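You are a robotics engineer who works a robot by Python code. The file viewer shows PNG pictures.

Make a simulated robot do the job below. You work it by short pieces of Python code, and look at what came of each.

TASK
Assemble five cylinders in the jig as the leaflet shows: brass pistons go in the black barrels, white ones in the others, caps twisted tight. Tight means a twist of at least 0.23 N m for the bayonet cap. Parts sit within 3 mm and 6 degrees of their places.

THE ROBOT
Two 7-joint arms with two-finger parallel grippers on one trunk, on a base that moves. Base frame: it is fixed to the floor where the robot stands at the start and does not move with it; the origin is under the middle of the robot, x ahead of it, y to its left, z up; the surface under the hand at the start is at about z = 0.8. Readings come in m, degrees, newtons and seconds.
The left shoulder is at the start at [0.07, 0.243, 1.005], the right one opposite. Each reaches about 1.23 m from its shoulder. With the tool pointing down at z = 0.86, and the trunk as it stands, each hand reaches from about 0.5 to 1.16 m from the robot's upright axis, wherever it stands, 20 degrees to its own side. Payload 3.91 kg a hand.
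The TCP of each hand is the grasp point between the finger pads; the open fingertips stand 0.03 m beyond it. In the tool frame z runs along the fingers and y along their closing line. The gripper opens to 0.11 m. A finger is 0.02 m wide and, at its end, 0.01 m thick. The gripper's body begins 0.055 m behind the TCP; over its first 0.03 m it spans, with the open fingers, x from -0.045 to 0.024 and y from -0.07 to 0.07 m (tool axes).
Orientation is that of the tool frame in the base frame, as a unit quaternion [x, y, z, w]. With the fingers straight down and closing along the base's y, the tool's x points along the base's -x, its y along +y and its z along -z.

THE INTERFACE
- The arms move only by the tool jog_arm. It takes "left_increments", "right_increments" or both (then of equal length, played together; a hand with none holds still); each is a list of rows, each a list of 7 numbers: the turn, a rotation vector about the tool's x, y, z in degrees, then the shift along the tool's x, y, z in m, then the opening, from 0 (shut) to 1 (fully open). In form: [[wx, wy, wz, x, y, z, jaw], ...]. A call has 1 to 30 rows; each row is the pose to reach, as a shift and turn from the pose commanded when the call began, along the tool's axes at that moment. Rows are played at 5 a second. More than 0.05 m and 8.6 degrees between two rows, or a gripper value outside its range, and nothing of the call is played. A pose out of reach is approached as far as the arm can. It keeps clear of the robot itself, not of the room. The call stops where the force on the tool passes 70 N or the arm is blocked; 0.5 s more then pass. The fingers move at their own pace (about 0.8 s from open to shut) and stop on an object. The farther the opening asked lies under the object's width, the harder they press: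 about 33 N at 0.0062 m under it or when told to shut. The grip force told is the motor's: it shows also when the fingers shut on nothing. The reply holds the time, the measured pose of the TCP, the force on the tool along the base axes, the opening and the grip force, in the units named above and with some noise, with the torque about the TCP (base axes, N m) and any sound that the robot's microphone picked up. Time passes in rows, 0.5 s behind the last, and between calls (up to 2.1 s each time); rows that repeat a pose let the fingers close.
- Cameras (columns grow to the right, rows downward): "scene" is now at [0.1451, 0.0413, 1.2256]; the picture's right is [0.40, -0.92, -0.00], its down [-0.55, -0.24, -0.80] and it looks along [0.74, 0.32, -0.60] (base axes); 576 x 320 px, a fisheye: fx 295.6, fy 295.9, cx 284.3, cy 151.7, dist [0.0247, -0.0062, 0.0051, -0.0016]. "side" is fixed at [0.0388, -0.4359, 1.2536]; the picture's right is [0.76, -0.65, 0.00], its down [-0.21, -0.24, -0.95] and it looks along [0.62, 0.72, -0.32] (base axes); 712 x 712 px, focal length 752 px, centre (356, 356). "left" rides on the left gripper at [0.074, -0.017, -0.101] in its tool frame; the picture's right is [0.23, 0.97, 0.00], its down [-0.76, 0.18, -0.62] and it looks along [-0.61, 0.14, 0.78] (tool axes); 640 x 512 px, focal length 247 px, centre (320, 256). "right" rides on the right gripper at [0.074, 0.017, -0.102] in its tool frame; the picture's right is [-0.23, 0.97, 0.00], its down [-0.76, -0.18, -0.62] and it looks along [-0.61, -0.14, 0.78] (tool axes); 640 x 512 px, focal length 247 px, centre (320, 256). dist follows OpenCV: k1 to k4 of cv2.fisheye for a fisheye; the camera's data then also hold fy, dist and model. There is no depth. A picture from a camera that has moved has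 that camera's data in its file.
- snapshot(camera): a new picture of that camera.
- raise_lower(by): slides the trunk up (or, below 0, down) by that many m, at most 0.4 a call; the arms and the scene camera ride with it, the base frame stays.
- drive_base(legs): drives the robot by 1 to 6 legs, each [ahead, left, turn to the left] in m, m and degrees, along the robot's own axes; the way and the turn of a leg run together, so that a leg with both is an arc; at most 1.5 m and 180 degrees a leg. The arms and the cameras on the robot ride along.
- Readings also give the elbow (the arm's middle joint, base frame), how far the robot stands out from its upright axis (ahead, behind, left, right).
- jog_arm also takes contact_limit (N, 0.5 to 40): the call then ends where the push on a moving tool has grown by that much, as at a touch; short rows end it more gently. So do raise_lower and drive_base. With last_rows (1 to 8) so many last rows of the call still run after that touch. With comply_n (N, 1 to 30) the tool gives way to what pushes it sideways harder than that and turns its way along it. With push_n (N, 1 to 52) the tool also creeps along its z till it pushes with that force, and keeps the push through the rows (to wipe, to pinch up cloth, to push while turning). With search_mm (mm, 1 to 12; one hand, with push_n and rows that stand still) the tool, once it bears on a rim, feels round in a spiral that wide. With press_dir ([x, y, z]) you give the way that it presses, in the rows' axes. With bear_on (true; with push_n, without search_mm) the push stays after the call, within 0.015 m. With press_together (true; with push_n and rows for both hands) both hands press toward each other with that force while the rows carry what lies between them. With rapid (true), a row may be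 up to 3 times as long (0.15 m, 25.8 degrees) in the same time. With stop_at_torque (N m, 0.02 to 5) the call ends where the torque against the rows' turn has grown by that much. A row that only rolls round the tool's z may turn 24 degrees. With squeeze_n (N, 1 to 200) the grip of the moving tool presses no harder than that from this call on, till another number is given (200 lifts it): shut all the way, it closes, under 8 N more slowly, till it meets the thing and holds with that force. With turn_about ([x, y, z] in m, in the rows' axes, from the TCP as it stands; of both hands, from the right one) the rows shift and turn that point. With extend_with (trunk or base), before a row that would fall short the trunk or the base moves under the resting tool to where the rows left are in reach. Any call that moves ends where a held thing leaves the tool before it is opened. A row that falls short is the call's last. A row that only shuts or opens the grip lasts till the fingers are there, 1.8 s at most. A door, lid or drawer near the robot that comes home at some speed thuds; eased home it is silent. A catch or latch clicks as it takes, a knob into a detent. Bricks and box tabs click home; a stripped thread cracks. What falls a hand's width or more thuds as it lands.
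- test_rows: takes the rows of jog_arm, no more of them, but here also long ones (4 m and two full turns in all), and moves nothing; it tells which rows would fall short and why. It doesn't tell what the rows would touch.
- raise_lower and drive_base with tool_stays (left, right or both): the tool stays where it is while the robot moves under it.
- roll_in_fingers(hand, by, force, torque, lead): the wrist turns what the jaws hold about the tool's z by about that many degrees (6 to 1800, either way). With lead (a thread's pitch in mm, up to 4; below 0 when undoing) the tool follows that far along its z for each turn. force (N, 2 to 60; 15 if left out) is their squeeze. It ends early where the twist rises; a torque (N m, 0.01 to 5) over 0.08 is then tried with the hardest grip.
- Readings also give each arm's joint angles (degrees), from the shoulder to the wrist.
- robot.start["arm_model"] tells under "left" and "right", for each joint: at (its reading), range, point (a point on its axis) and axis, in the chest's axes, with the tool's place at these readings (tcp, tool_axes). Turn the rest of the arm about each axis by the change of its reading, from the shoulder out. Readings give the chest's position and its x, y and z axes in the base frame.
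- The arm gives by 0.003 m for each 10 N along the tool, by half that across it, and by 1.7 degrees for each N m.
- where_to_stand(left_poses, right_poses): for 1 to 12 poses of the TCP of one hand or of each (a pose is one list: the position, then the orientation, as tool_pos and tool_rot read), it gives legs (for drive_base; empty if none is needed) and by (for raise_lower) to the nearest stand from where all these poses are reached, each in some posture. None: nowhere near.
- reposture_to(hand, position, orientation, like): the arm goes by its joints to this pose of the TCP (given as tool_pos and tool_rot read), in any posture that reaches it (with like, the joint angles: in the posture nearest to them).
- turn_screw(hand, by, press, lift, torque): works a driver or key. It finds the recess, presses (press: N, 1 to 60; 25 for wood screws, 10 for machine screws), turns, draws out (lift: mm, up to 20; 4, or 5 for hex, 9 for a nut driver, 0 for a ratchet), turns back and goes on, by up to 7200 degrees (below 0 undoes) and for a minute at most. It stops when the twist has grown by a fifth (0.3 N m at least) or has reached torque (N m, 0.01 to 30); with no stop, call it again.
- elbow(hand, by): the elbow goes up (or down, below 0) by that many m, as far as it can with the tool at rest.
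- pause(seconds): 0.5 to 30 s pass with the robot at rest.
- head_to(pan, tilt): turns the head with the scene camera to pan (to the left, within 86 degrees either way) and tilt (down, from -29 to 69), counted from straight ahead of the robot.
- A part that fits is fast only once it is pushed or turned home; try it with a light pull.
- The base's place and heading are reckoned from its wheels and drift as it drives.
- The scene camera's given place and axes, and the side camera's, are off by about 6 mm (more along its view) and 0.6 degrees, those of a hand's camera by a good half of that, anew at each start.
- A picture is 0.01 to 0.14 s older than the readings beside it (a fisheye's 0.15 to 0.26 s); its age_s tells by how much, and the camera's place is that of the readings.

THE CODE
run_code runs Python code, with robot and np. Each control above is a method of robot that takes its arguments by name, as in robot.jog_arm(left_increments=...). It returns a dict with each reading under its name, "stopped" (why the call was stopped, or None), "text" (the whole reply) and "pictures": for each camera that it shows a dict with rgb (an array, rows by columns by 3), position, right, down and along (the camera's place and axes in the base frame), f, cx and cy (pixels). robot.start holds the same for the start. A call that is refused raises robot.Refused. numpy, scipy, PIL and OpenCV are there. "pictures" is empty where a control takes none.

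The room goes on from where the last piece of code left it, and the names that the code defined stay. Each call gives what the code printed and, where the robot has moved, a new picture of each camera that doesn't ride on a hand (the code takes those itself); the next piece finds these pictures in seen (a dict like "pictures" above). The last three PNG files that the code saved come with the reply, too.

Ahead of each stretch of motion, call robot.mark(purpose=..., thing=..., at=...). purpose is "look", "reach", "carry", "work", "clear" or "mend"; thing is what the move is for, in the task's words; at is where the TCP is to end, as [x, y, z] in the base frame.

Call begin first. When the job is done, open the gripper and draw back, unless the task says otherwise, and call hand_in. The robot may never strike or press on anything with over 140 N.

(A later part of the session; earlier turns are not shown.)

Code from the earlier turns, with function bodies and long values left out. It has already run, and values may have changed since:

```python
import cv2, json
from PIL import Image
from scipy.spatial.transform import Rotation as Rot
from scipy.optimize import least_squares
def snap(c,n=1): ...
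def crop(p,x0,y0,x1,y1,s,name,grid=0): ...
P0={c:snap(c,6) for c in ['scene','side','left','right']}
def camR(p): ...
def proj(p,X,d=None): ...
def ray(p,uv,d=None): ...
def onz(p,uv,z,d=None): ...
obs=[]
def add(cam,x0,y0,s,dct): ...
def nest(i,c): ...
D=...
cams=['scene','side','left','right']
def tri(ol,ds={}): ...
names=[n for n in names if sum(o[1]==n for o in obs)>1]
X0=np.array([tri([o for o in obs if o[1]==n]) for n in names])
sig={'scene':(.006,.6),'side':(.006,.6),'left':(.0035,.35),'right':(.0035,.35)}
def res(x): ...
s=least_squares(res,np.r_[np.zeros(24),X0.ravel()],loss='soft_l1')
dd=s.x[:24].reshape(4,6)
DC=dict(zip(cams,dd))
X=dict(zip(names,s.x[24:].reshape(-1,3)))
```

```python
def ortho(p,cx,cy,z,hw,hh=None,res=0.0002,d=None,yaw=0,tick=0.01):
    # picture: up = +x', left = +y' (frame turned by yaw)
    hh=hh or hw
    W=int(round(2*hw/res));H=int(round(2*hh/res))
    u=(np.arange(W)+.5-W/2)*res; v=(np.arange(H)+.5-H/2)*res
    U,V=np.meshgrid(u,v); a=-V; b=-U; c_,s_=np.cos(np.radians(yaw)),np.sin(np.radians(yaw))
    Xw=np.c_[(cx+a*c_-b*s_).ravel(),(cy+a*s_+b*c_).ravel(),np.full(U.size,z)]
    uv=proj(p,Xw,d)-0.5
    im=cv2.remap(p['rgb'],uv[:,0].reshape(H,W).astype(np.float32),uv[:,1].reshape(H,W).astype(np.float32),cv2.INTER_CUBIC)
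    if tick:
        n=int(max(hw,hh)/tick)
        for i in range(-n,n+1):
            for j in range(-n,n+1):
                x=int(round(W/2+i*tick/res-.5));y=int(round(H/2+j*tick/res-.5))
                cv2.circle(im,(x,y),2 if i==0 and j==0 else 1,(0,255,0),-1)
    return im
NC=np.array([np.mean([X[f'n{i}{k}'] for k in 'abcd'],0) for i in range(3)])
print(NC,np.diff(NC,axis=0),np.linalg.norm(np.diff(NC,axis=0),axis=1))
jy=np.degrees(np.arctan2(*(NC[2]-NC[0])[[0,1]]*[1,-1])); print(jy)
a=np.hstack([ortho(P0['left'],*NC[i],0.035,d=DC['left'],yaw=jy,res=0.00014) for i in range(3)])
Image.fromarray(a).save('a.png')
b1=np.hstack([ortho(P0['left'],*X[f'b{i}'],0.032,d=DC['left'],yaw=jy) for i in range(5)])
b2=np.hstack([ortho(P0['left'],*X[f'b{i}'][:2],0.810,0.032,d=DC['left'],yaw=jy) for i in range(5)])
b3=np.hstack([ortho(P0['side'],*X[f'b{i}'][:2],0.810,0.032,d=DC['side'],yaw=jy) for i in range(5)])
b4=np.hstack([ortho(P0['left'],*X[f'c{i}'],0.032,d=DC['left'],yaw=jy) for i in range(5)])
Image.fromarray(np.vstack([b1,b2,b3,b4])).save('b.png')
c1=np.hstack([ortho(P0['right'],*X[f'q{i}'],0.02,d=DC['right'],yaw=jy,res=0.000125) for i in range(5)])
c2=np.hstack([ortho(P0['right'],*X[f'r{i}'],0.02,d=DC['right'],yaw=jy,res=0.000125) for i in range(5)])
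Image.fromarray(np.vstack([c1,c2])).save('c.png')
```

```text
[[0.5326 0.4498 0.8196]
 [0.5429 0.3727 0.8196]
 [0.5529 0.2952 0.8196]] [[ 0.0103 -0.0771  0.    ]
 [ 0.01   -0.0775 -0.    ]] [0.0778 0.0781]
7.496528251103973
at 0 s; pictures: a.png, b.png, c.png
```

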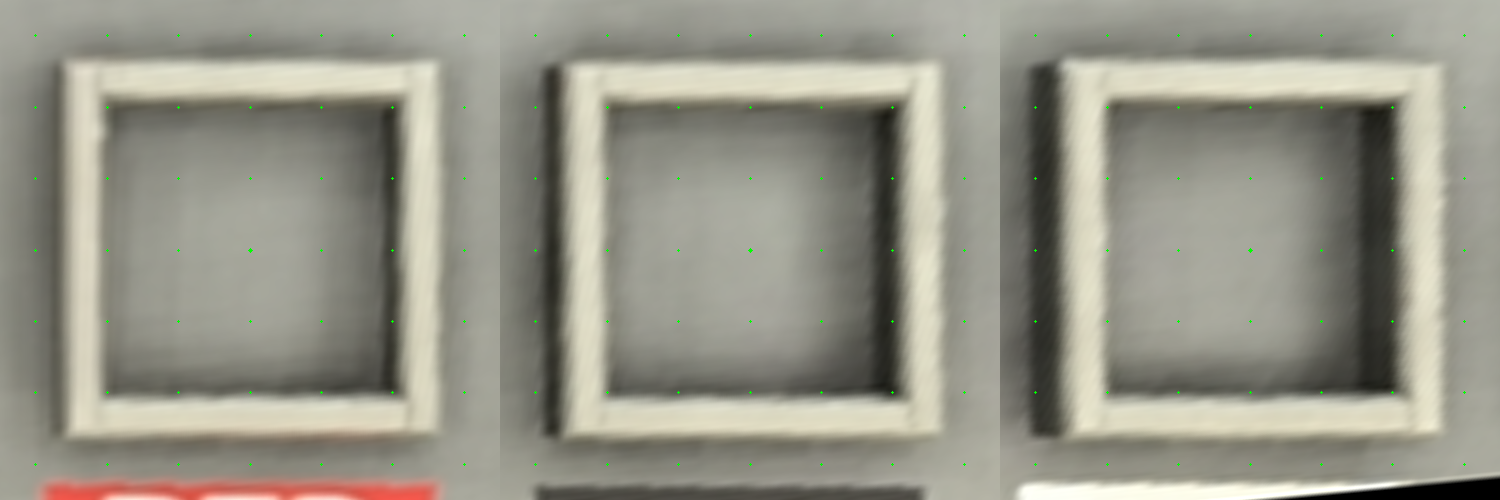

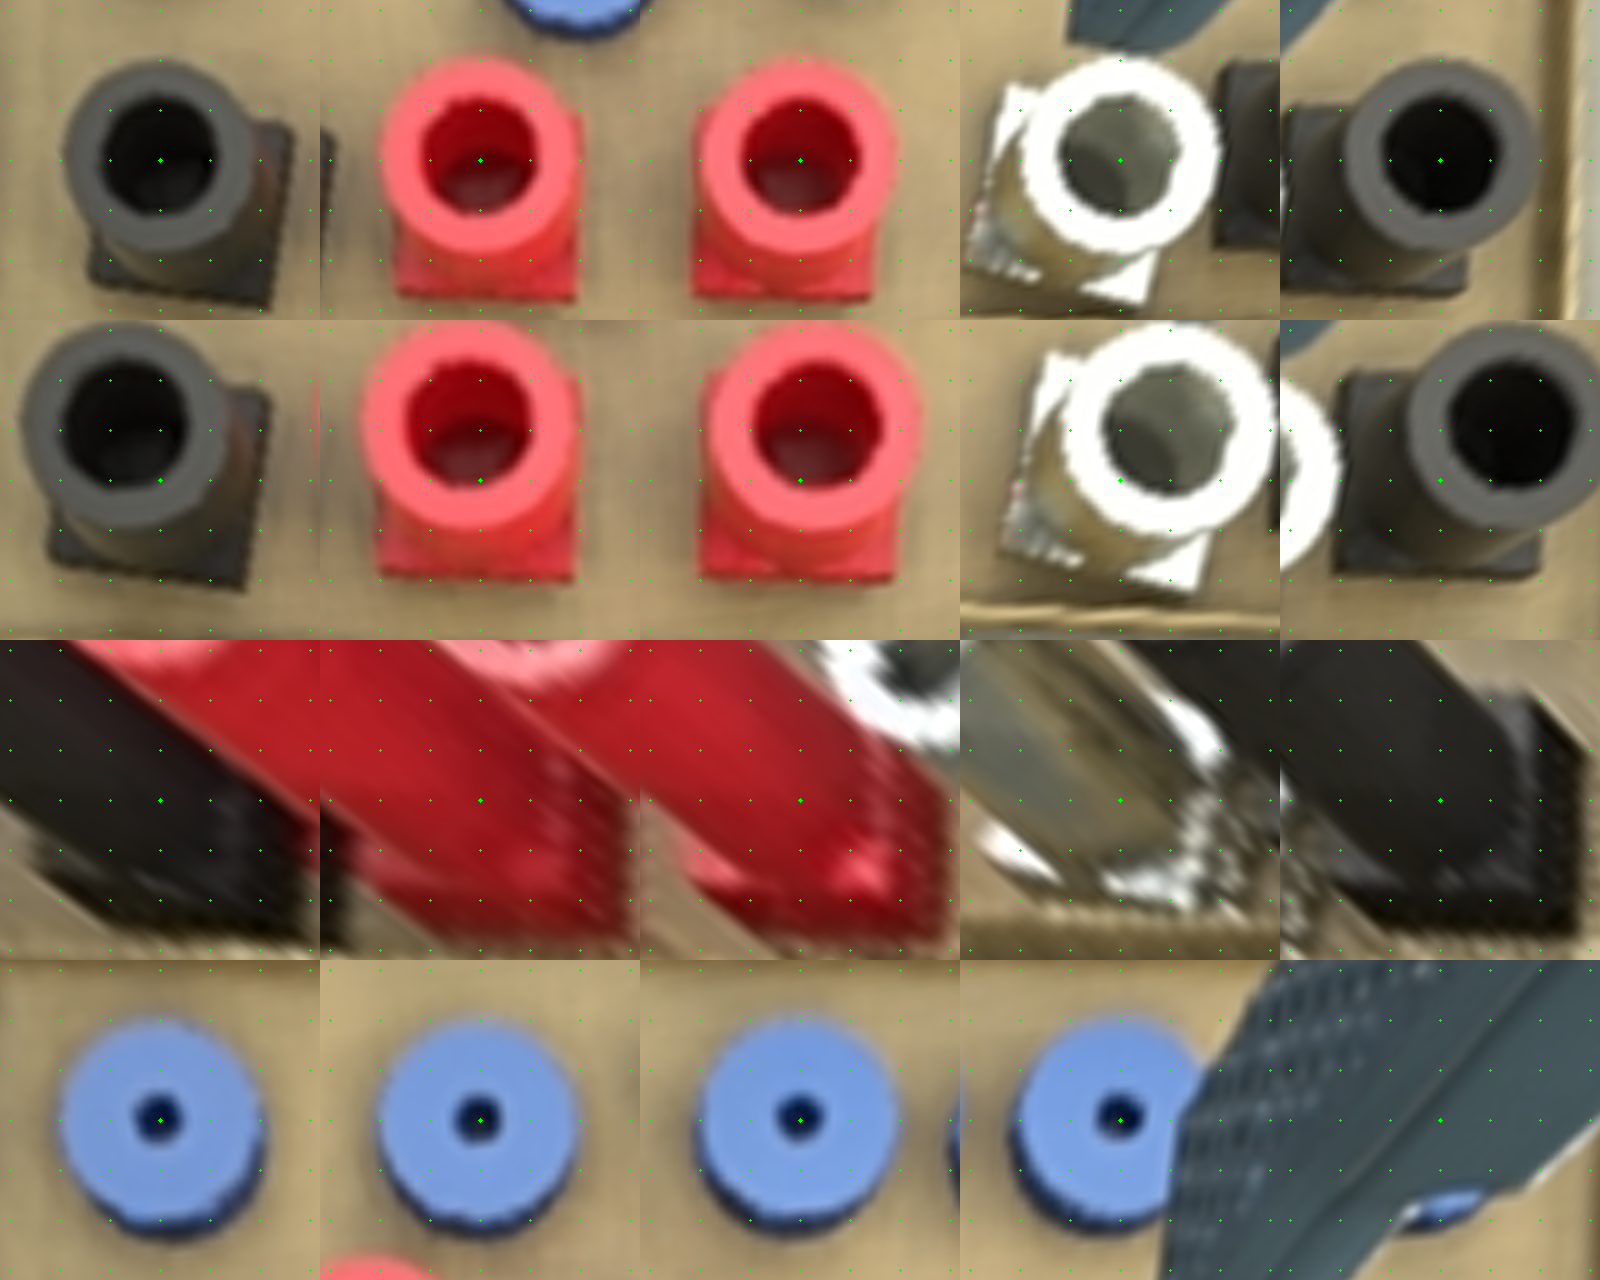

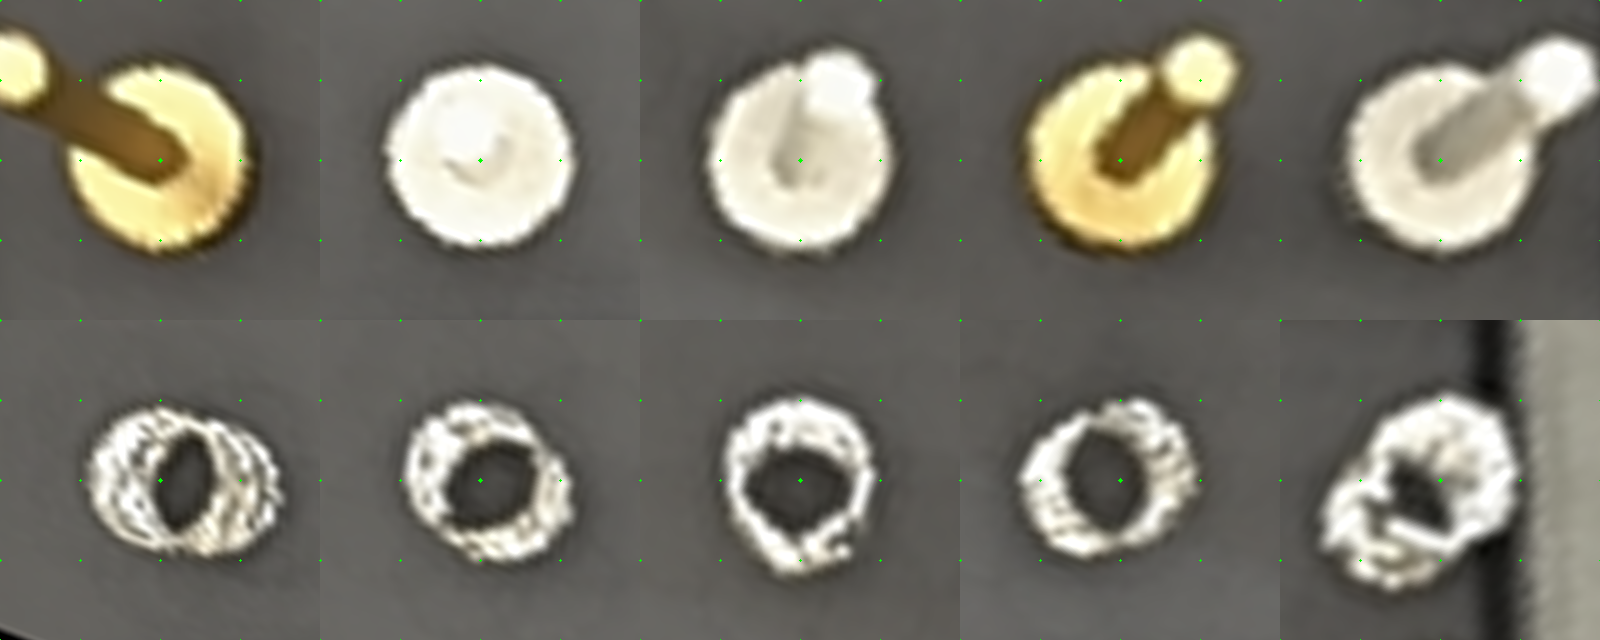

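```python
r=robot.snapshot(camera='left'); print(r.keys()); print(r['text'])
rs=[robot.snapshot(camera='left') for i in range(8)]
print(np.std([q['pictures']['left']['position'] for q in rs],0), np.std([q['pictures']['left']['along'] for q in rs],0))
def pose(r,h): return np.array(r[h+'_tool_pos']),Rot.from_quat(r[h+'_tool_rot']).as_matrix()
def Rdown(psi): return Rot.from_euler('z',psi,degrees=True).as_matrix()@np.diag([-1.,1,-1])
ims=[]
for h in ['left','right']:
    t,R=pose(robot.start,h)
    print(h,R.T@(P0[h]['position']-t), R.T@camR(P0[h]))
    im=crop(P0[h],170,150,520,330,4,None,20)
    for sy in (-1,1):
        for sx in (-1,1):
            for yy in (0.055,0.065):
                for d,col in ((None,(255,0,0)),(DC[h],(0,255,0))):
                    uv=proj(P0[h],t+R@[sx*0.01,sy*yy,0.03],d)[0]
                    cv2.circle(im,tuple(int(v) for v in (uv-[170,150])*4),2,col,-1)
    ims.append(im)
Image.fromarray(np.vstack(ims)).save('a.png')
ims=[]
for h,(x0,y0) in (('left',(130,150)),('right',(490,150))):
    t,R=pose(robot.start,h)
    im=crop(P0['side'],x0,y0,x0+150,y0+140,5,None,20)
    for sy in (-1,1):
        for sx in (-1,1):
            for yy in (0.055,0.065):
                for d,col in ((None,(255,0,0)),(DC['side'],(0,255,0))):
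                    uv=proj(P0['side'],t+R@[sx*0.01,sy*yy,0.03],d)[0]
                    cv2.circle(im,tuple(int(v) for v in (uv-[x0,y0])*5),2,col,-1)
    ims.append(im)
Image.fromarray(np.hstack(ims)).save('b.png')
def relrow(t0,R0,t,R,jaw):
    return [float(v) for v in np.r_[np.degrees(Rot.from_matrix(R0.T@R).as_rotvec()),R0.T@(np.array(t)-t0),jaw]]
t0,R0=pose(robot.start,'left')
for psi in (52,-38):
    rows=[relrow(t0,R0,p,Rdown(psi),.5) for p in [(0.63,0.56,0.93),(0.63,0.56,0.85),(0.53,0.45,0.86),(0.573,0.14,0.86),(0.716,0.374,0.84),(0.69,0.63,0.84)]]
    print(robot.test_rows(left_increments=rows)['text'])
t0,R0=pose(robot.start,'right')
for psi in (7,):
    rows=[relrow(t0,R0,p,Rdown(psi),.5) for p in [(0.72,0.21,0.93),(0.72,0.21,0.86),(0.53,0.45,0.86),(0.573,0.14,0.86),(0.78,-0.07,0.84)]]
    print(robot.test_rows(right_increments=rows)['text'])
```

```text
dict_keys(['stopped', 'text', 'taken', 'pictures'])
taken
[0. 0. 0.] [0. 0. 0.]
left [ 0.075  -0.0191 -0.1016] [[ 0.2285 -0.7608 -0.6074]
 [ 0.9735  0.1802  0.1406]
 [ 0.0025 -0.6235  0.7818]]
right [ 0.0734  0.0164 -0.102 ] [[-0.2284 -0.7616 -0.6064]
 [ 0.9736 -0.1793 -0.1414]
 [-0.0011 -0.6227  0.7825]]
every row is in reach
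every row is in reach
every row is in reach
at 0 s; pictures: scene, side, a.png, b.png
```

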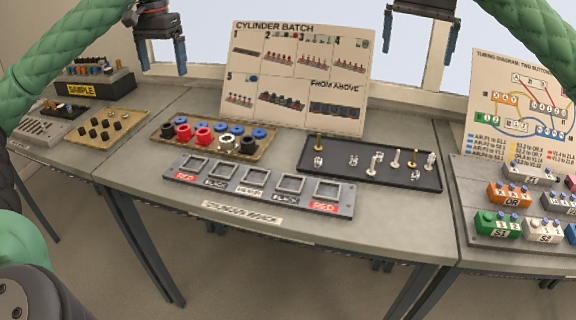

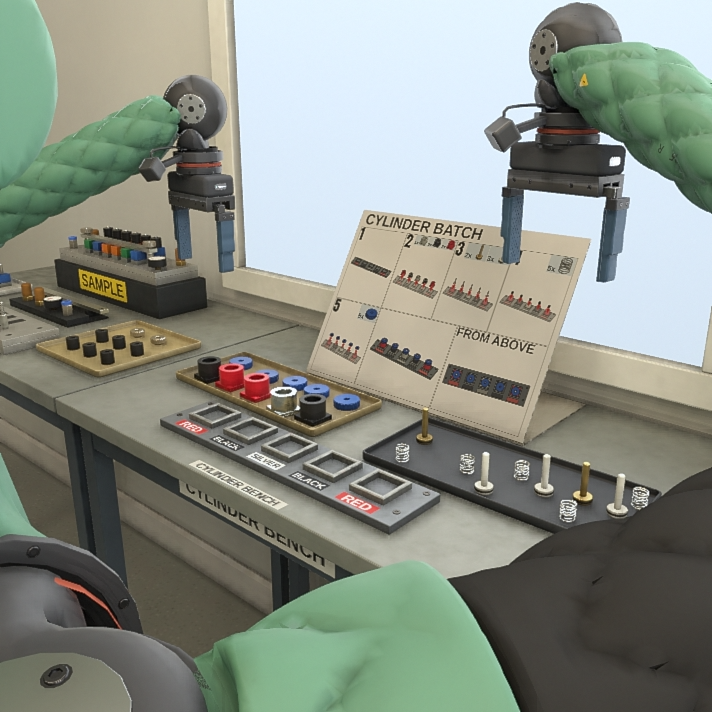

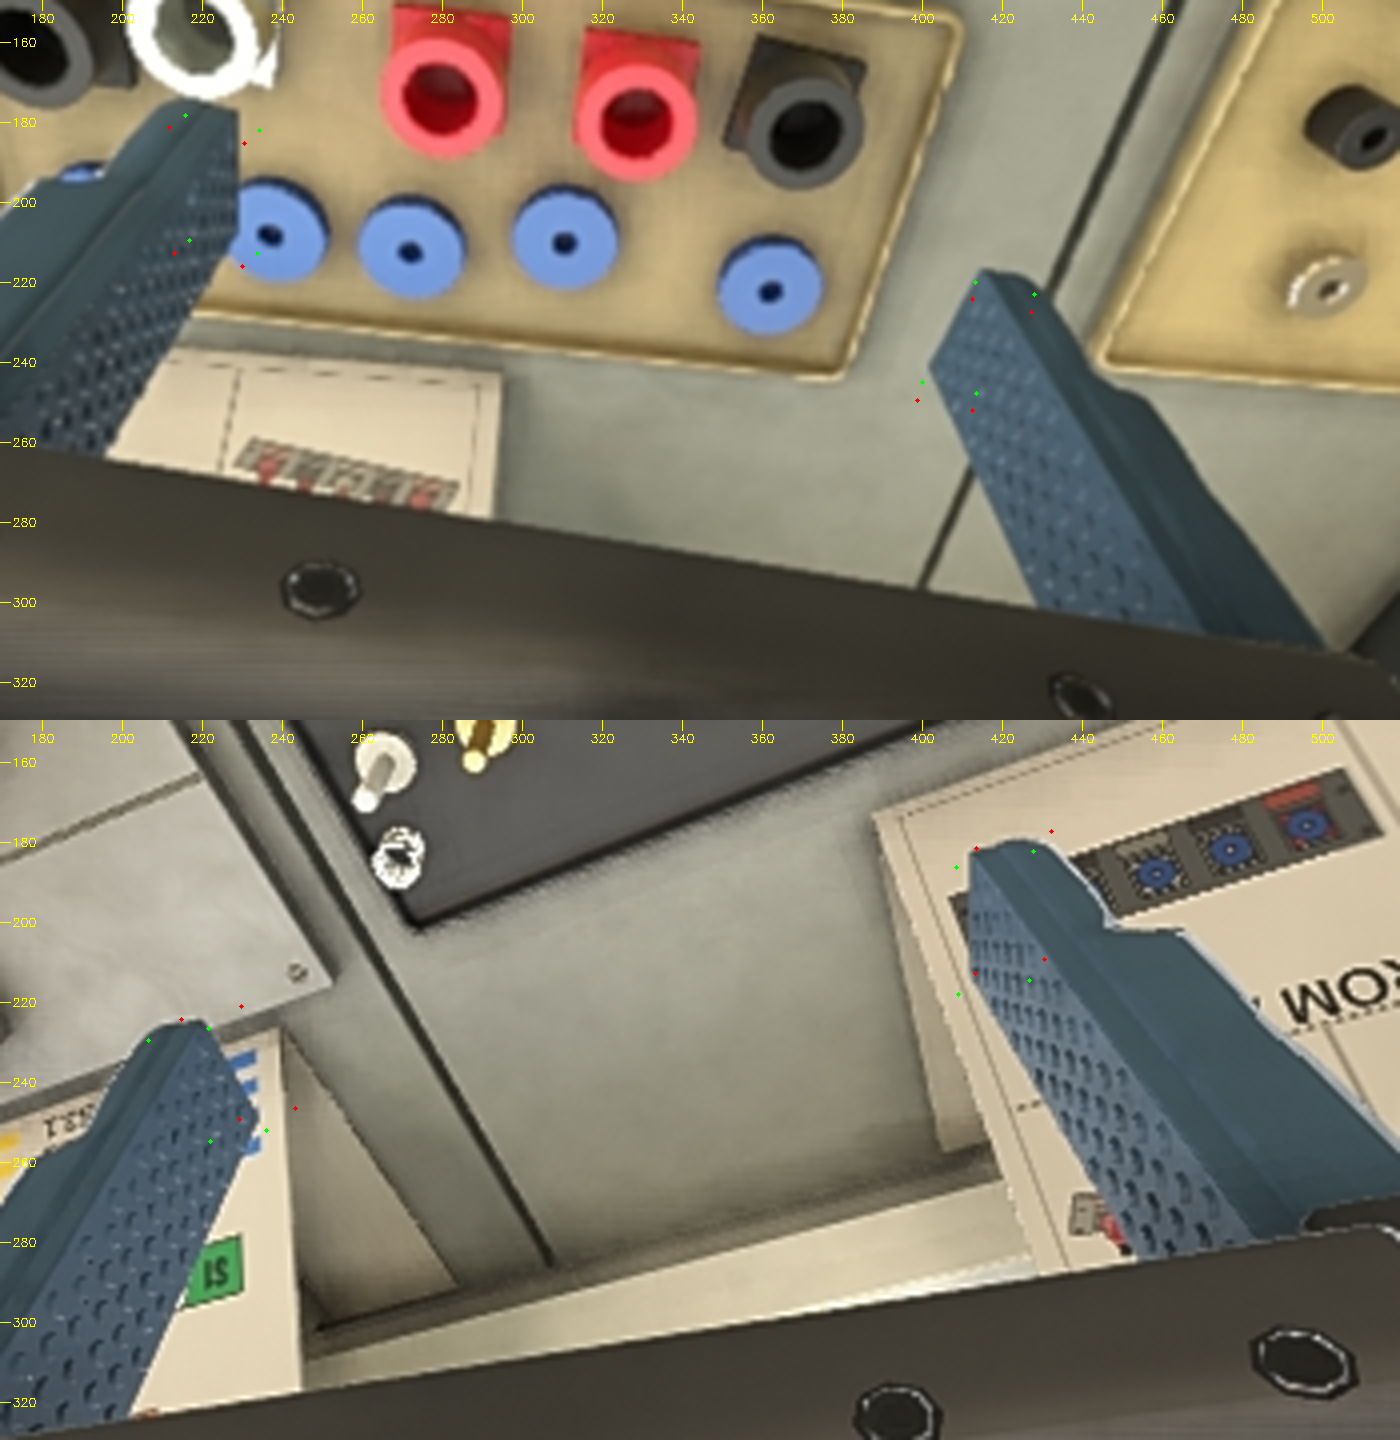

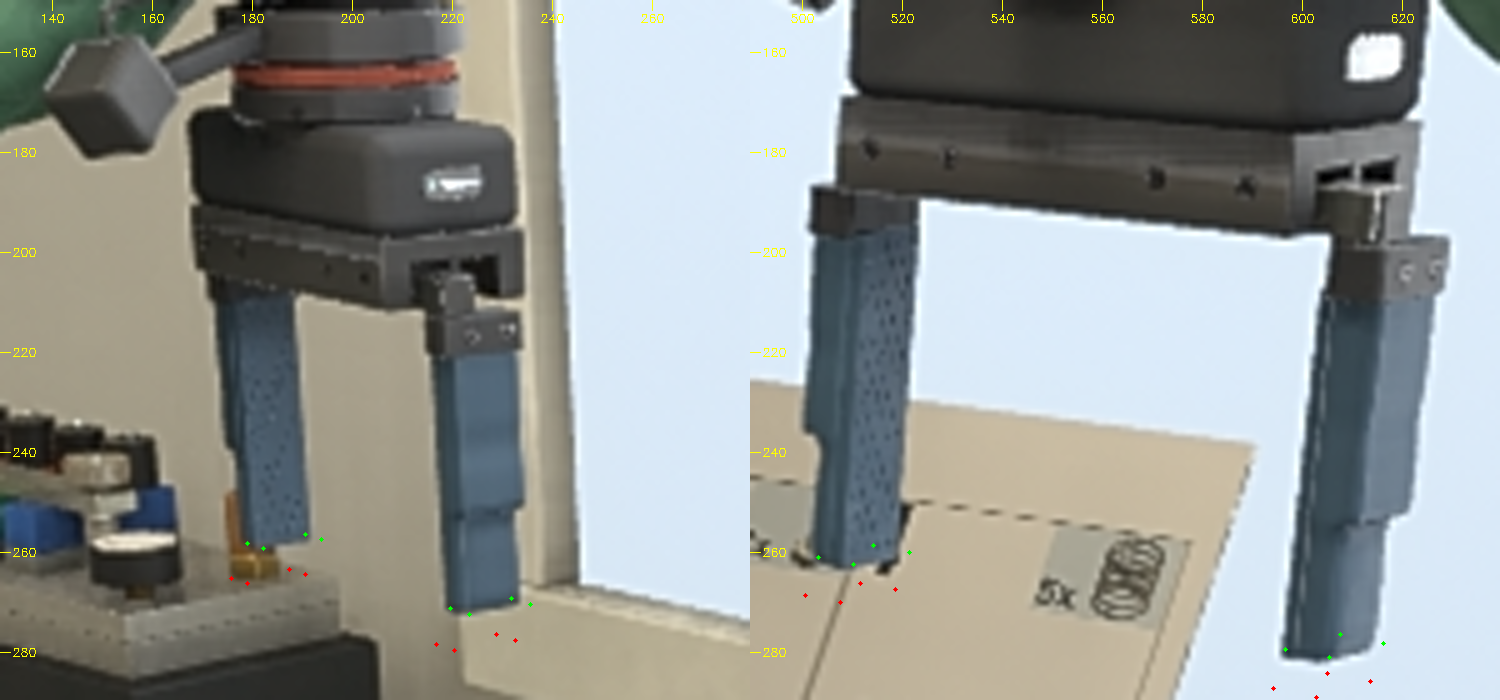

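```python
def gam(im,g=0.7): return (255*(im/255.)**g).astype(np.uint8)
a=[crop(gam(P0['left']['rgb']),195,165,255,225,12,None,10),crop(gam(P0['left']['rgb']),390,205,450,265,12,None,10)]
b=[crop(gam(P0['right']['rgb']),190,210,250,270,12,None,10),crop(gam(P0['right']['rgb']),395,170,455,230,12,None,10)]
Image.fromarray(np.vstack([np.hstack(a),np.hstack(b)])).save('a.png')
s_=gam(P0['side']['rgb'])
a=[crop(s_,168,240,198,270,12,None,10),crop(s_,210,252,240,282,12,None,10),crop(s_,496,242,526,272,12,None,10),crop(s_,590,260,620,290,12,None,10)]
s_=gam(P0['scene']['rgb'])
b=[crop(s_,130,50,160,80,12,None,10),crop(s_,167,55,197,85,12,None,10),crop(s_,372,32,402,62,12,None,10),crop(s_,432,44,462,74,12,None,10)]
Image.fromarray(np.vstack([np.hstack(a),np.hstack(b)])).save('b.png')
```

```text
at 0 s; pictures: a.png, b.png
```

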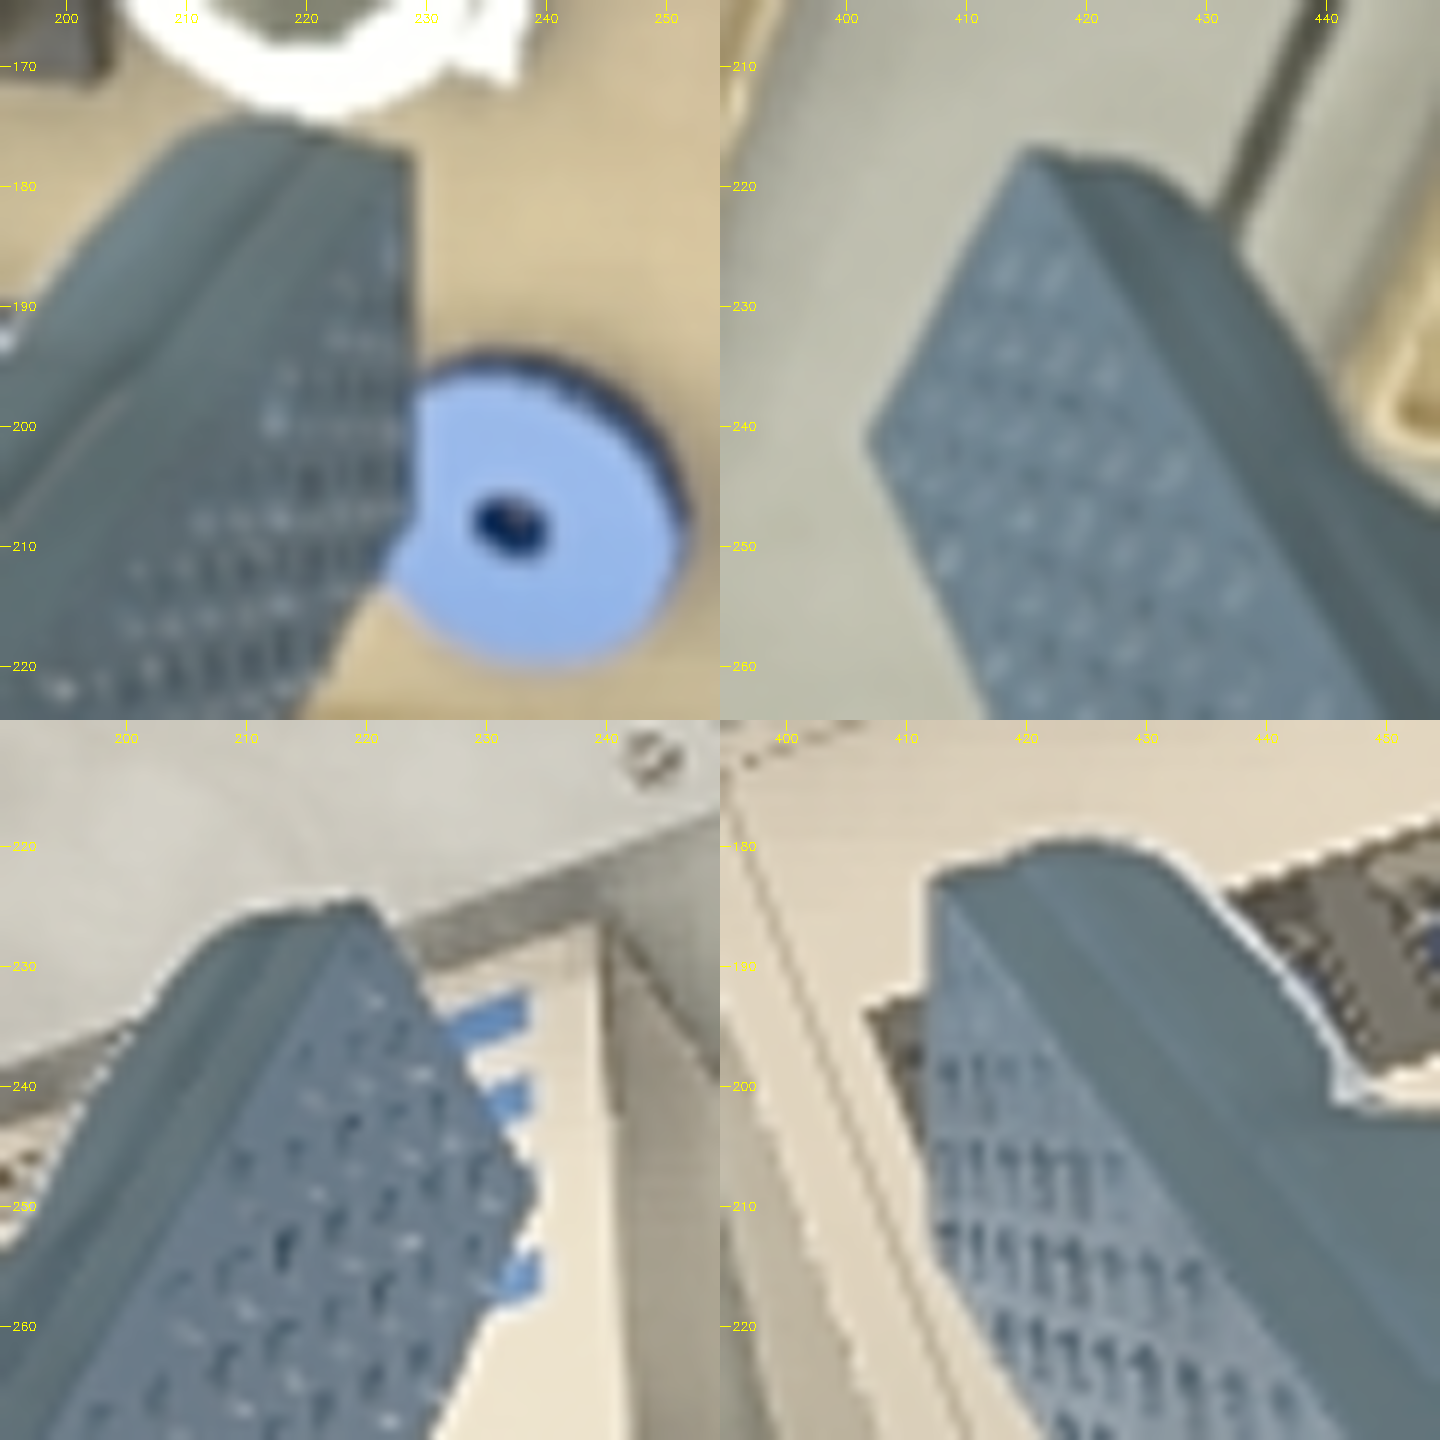

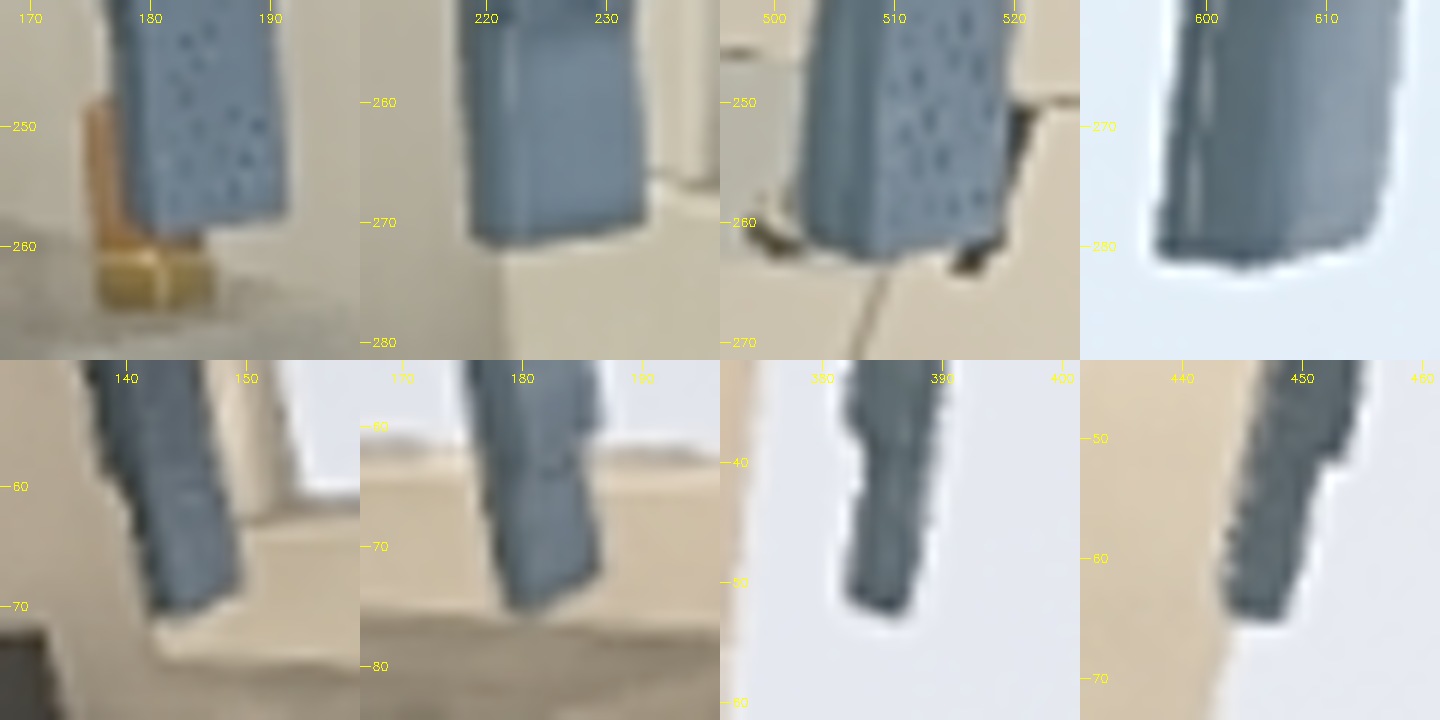

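```python
fobs=[('left','left',1,-1,(229.5,177.4)),('left','left',-1,-1,(229.75,208.3)),('left','left',1,1,(415.5,216.9)),('left','left',-1,1,(402.0,241.75)),
('right','right',1,-1,(220.4,224.75)),('right','right',-1,-1,(235.0,249.4)),('right','right',1,1,(412.25,183.25)),('right','right',-1,1,(412.5,214.2)),
('side','left',1,1,(181.2,259.75)),('side','left',-1,1,(192.1,258)),('side','left',1,-1,(219.2,272.2)),('side','right',1,1,(508.9,264)),('side','right',-1,1,(519.3,262.25)),('side','right',1,-1,(596.2,281.6))]
def res2(x):
    r=list(res(x[:-9])); d=x[:24].reshape(4,6); w,hy,tz=x[-9:-6]; e=dict(left=x[-6:-3],right=x[-3:])
    for c,h,sx,sy,uv in fobs:
        t,R=pose(robot.start,h)
        r+=list((proj(P0[c],t+e[h]+R@[sx*w,sy*hy,tz],d[cams.index(c)])[0]-uv)/0.4)
    r+=[(hy-0.055)/0.0005,(tz-0.03)/0.002]+list(x[-6:]/0.001)
    return np.array(r)
s2=least_squares(res2,np.r_[s.x,0.009,0.055,0.03,np.zeros(6)],loss='soft_l1',x_scale=0.001)
DC=dict(zip(cams,s2.x[:24].reshape(4,6))); X=dict(zip(names,s2.x[24:-9].reshape(-1,3)))
for c in cams: print(c,DC[c][:3]*1000,np.degrees(DC[c][3:]))
print(s2.x[-9:], res2(s2.x)[-36:-8]*.4, s2.cost, s.cost)
for n in names:
    if n[0]!='n' or n[2]=='a': print(n,X[n])
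```

```text
scene [-1.0633 -2.8911 -4.8807] [ 0.5813 -0.6656  0.1625]
side [ 1.0731  2.5307 -2.0276] [-0.3549 -0.1593 -0.0825]
left [-0.8105  4.8924 -0.6259] [-0.0427 -0.0506  0.3803]
right [ 4.1047 -2.2637  4.5573] [-0.1039 -0.1214  0.0456]
[ 0.0097  0.056   0.03   -0.0005 -0.0004  0.0006  0.0002  0.0002 -0.0006] [ 0.1837  0.0733 -0.0784 -0.2365 -0.1425  0.0483  0.0909  0.0576  0.3232 -0.1625 -0.1373  0.1449 -0.0176 -0.1247 -0.1584  0.0569 -0.2057 -0.0071
  0.1916  0.0903  0.1151 -0.1102 -0.3005  0.0685  0.029  -0.5102  0.233  -0.0702] 48.40841558632392 42.562152469874654
b0 [0.6223 0.6145 0.8367]
b1 [0.6307 0.5593 0.8368]
b2 [0.6371 0.4961 0.8367]
b3 [0.6338 0.4189 0.8367]
b4 [0.6491 0.3688 0.8366]
c0 [0.693  0.6297 0.8158]
c1 [0.6903 0.5467 0.8158]
c2 [0.7067 0.4907 0.8158]
c3 [0.711  0.4386 0.8158]
c4 [0.7189 0.3749 0.8158]
n0a [0.5056 0.4735 0.8195]
n1a [0.516  0.3969 0.8195]
n2a [0.5259 0.319  0.8195]
n3a [0.5358 0.2412 0.8196]
p0 [0.7194 0.2098 0.8528]
p1 [0.6748 0.0675 0.8531]
p2 [0.7266 0.0185 0.853 ]
p3 [ 0.7453 -0.0225  0.8529]
p4 [ 0.7494 -0.0643  0.8529]
pc [0.6219 0.088  0.8113]
q0 [0.7191 0.2096 0.8112]
q1 [0.6759 0.0684 0.8112]
q2 [0.7264 0.0182 0.8112]
q3 [ 0.7449 -0.0227  0.8112]
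q4 [ 0.7495 -0.0646  0.8113]
r0 [0.6585 0.1901 0.8244]
r1 [0.6988 0.1148 0.8244]
r2 [0.7367 0.0598 0.8244]
r3 [ 0.6984 -0.0333  0.8242]
r4 [ 0.7846 -0.0712  0.8244]
s0 [0.5013 0.4939 0.8122]
s1 [0.5569 0.5008 0.8123]
s2 [0.6084 0.098  0.8123]
s3 [0.5532 0.0907 0.8124]
at 0 s; pictures: none, as the robot has not moved
```

```python
JY=7.5
CMD={'left':[np.array(robot.start['left_tool_pos']),0.0,1.0],'right':[np.array(robot.start['right_tool_pos']),0.0,1.0]}
LAST=robot.start; LOG=[]; PICS=[]
def plan(h,wps,vmax=0.2,wmax=36):
    # wps: dicts p, psi, jaw, ov (overlap with the move before, share of the shorter one), T
    cur=np.r_[CMD[h][0],CMD[h][1],CMD[h][2]]; st=cur.copy(); segs=[]; tend=0; Tp=0
    for w in wps:
        n=cur.copy()
        if 'p' in w: n[:3]=w['p']
        if 'z' in w: n[2]=w['z']
        if 'psi' in w: n[3]=w['psi']
        if 'jaw' in w: n[4]=w['jaw']
        d=np.linalg.norm(n[:3]-cur[:3])
        T=w.get('T') or max(1.57*d/vmax,3.4*np.sqrt(d),1.57*abs(n[3]-cur[3])/wmax,abs(n[4]-cur[4])*0.9,0.2)
        t0=tend-w.get('ov',0.4)*min(T,Tp); segs.append((t0,T,n-cur)); tend=max(tend,t0+T); Tp=T; cur=n
    N=int(np.ceil(tend/0.2-1e-6))
    while True:
        out=np.array([st+sum(D*(1-np.cos(np.pi*np.clip((tend*(k+1)/N-t0)/T,0,1)))/2 for t0,T,D in segs) for k in range(N)])
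        df=np.diff(np.vstack([st,out]),axis=0)
        if np.linalg.norm(df[:,:3],axis=1).max()<0.049 and np.abs(df[:,3]).max()<8.4: return out
        N+=1
def torows(h,pl):
    t0=CMD[h][0];R0=Rdown(CMD[h][1])
    return [[0.,0.,float(-(q[3]-CMD[h][1]))]+[float(v) for v in R0.T@(q[:3]-t0)]+[float(np.clip(q[4],0,1))] for q in pl]
def yawof(R): return np.degrees(np.arctan2(-R[0,1],R[1,1]))
def show(r,hs):
    for h in hs:
        t,R=pose(r,h)
        print(h,'t=%.1f'%r['time_s'],'pos',t,'err mm',np.round((t-CMD[h][0])*1000,1),'yaw %.1f'%yawof(R),'tilt',np.round(np.degrees(R[:2,2]),2),'F',r[h+'_ft_force'],'T',r[h+'_wrist_torque'],'open',r[h+'_opening'],'grip',r[h+'_gripper_force'],'stop:',r['stopped'])
    ex=[l for l in r['text'].split('\n') if l.split(':')[0] not in robot.start]
    if ex: print('   ',ex)
def play(pls,quiet=False,**kw):
    global LAST
    N=max(len(p) for p in pls.values())
    pls={h:np.vstack([p]+[p[-1:]]*(N-len(p))) for h,p in pls.items()}
    assert N<=30,N
    r=robot.jog_arm(**{h+'_increments':torows(h,p) for h,p in pls.items()},**kw)
    for h,p in pls.items():
        if r['stopped']:
            t,R=pose(r,h); CMD[h]=[t,yawof(R),p[-1][4]]
        else: CMD[h]=[p[-1][:3].copy(),p[-1][3],p[-1][4]]
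    LAST=r; LOG.append(r)
    if not quiet: show(r,pls)
    return r
def go(h,wps,**kw): return play({h:plan(h,wps)},**kw)
def look(h,n=3,tag=''):
    p=snap(h,n); p['cam']=h; p['tag']=tag; p['cmd']=[np.array(CMD[h][0]),CMD[h][1],CMD[h][2]] if h in CMD else None
    p['rd']=LAST; PICS.append(p); return p
PL=JY+45
tgt=np.r_[X['b1'][:2],0.895]
robot.mark(purpose='reach',thing='red barrel',at=[*map(float,X['b1'][:2]),0.849])
r=go('left',[dict(p=tgt,psi=PL,jaw=0.52)])
print(r['text']); print(r['pictures'].keys())
p=look('left',3,'b1 hover')
t,R=pose(r,'left'); print(R.T@(p['position']-t), R.T@camR(p))
crop(p,0,0,640,330,2.4,'a.png',20);
```

```text
left t=3.4 pos [0.6306 0.5569 0.8972] err mm [-0.1 -2.4  2.2] yaw 52.5 tilt [-0.21 -0.1 ] F [0.0, -0.4, -0.6] T [-0.03, 0.01, 0.0] open 0.0579 grip 0.1 stop: None
    ["left joints allow a turn about the tool's z of: [250.0, -90.0]"]
time_s: 3.4
left_tool_pos: [0.6306, 0.5569, 0.8972]
left_tool_rot: [-0.442, 0.897, 0.0, -0.002]
left_ft_force: [0.0, -0.4, -0.6]
left_wrist_torque: [-0.03, 0.01, 0.0]
left_opening: 0.0579
left_gripper_force: 0.1
left_joint angles: [77.2, 81.7, -65.7, 112.6, 92.6, -101.2, 83.3]
left_elbow: [0.1816, 0.7721, 0.9954]
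right_tool_pos: [0.7209, 0.0249, 1.1038]
right_tool_rot: [0.0, 1.0, -0.001, 0.0]
right_ft_force: [0.3, 1.0, 0.5]
right_wrist_torque: [-0.01, -0.01, -0.01]
right_opening: 0.1099
right_gripper_force: 0.0
right_joint angles: [96.7, 21.6, -66.0, 95.8, -80.6, 115.3, -102.4]
right_elbow: [0.5803, -0.411, 1.0802]
left joints allow a turn about the tool's z of: [250.0, -90.0]
trunk travel left (down, up): [-0.45, 0.49]
robot x, y, heading: [-0.0008, -0.0004, 0.2]
stands out: [0.776, 0.27, 0.861, 0.496]
chest position: [0.0089, 0.0041, 1.0046]
chest axes: [[1.0, 0.0, -0.0087], [0.0, 1.0, -0.0038], [0.0087, 0.0038, 1.0]]
head pan, tilt: [23.5, 36.0]
dict_keys([])
[ 0.0748 -0.014  -0.1008] [[ 0.2283 -0.7612 -0.607 ]
 [ 0.9736  0.1799  0.1406]
 [ 0.0022 -0.6231  0.7822]]
at 3 s; pictures: scene, side, a.png
```

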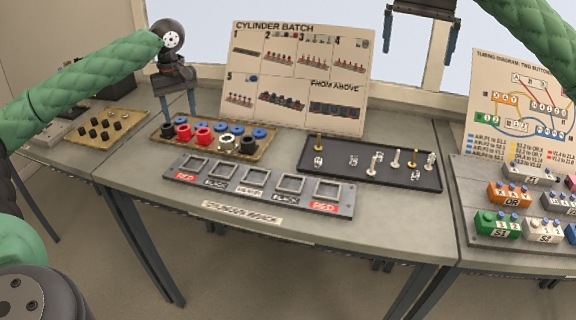

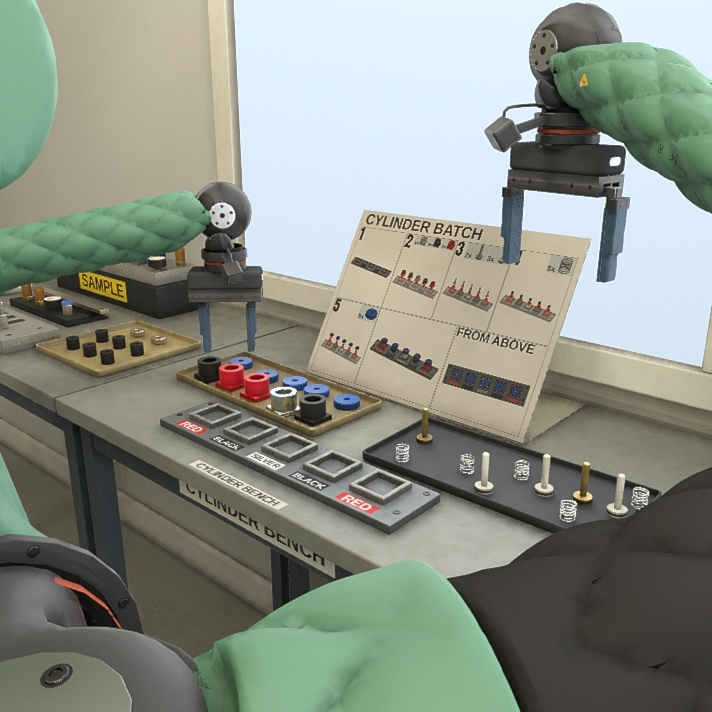

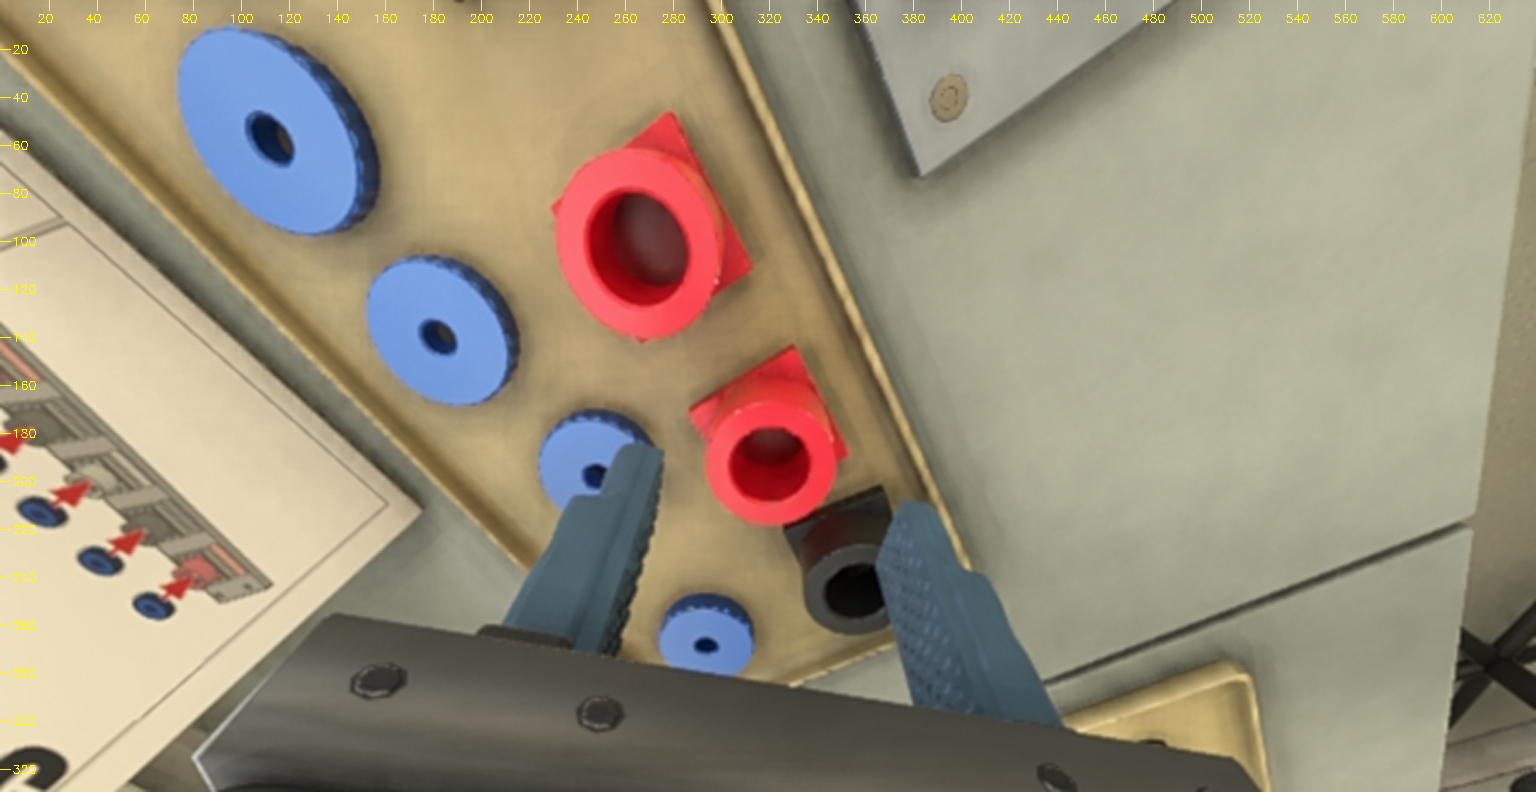

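```python
print(p['position'],p['age_s'])
q=robot.snapshot(camera='left')['pictures']['left']; print(q['position'],q['age_s'])
r=robot.pause(seconds=0.5); show(r,['left']); LAST=r
q=robot.snapshot(camera='left')['pictures']['left']; print(q['position'],q['age_s'])
t,R=pose(r,'left'); print(R.T@(q['position']-t), R.T@camR(q))
print(robot.start['pictures'].keys())
print(r['left_joint angles'],r['chest position'])
```

```text
[0.5965 0.4892 0.9982] 0.032
[0.5965 0.4892 0.9982] 0.032
left t=3.9 pos [0.6307 0.5569 0.8969] err mm [ 0.  -2.4  1.9] yaw 52.5 tilt [-0.21 -0.1 ] F [-0.2, 0.8, 0.7] T [0.01, 0.02, 0.0] open 0.0579 grip 0.1 stop: None
    ['left_mean force: [0.28, 0.07, -0.14]', 'right_mean force: [-0.24, -0.04, -0.5]']
[0.5966 0.4893 0.998 ] 0.043
[ 0.0747 -0.014  -0.1009] [[ 0.2282 -0.7614 -0.6068]
 [ 0.9736  0.1796  0.1408]
 [ 0.0017 -0.6229  0.7823]]
dict_keys(['scene', 'right', 'left', 'side'])
[77.2, 81.7, -65.7, 112.6, 92.6, -101.2, 83.3] [0.0089, 0.0041, 1.0046]
at 4 s; pictures: scene, side
```

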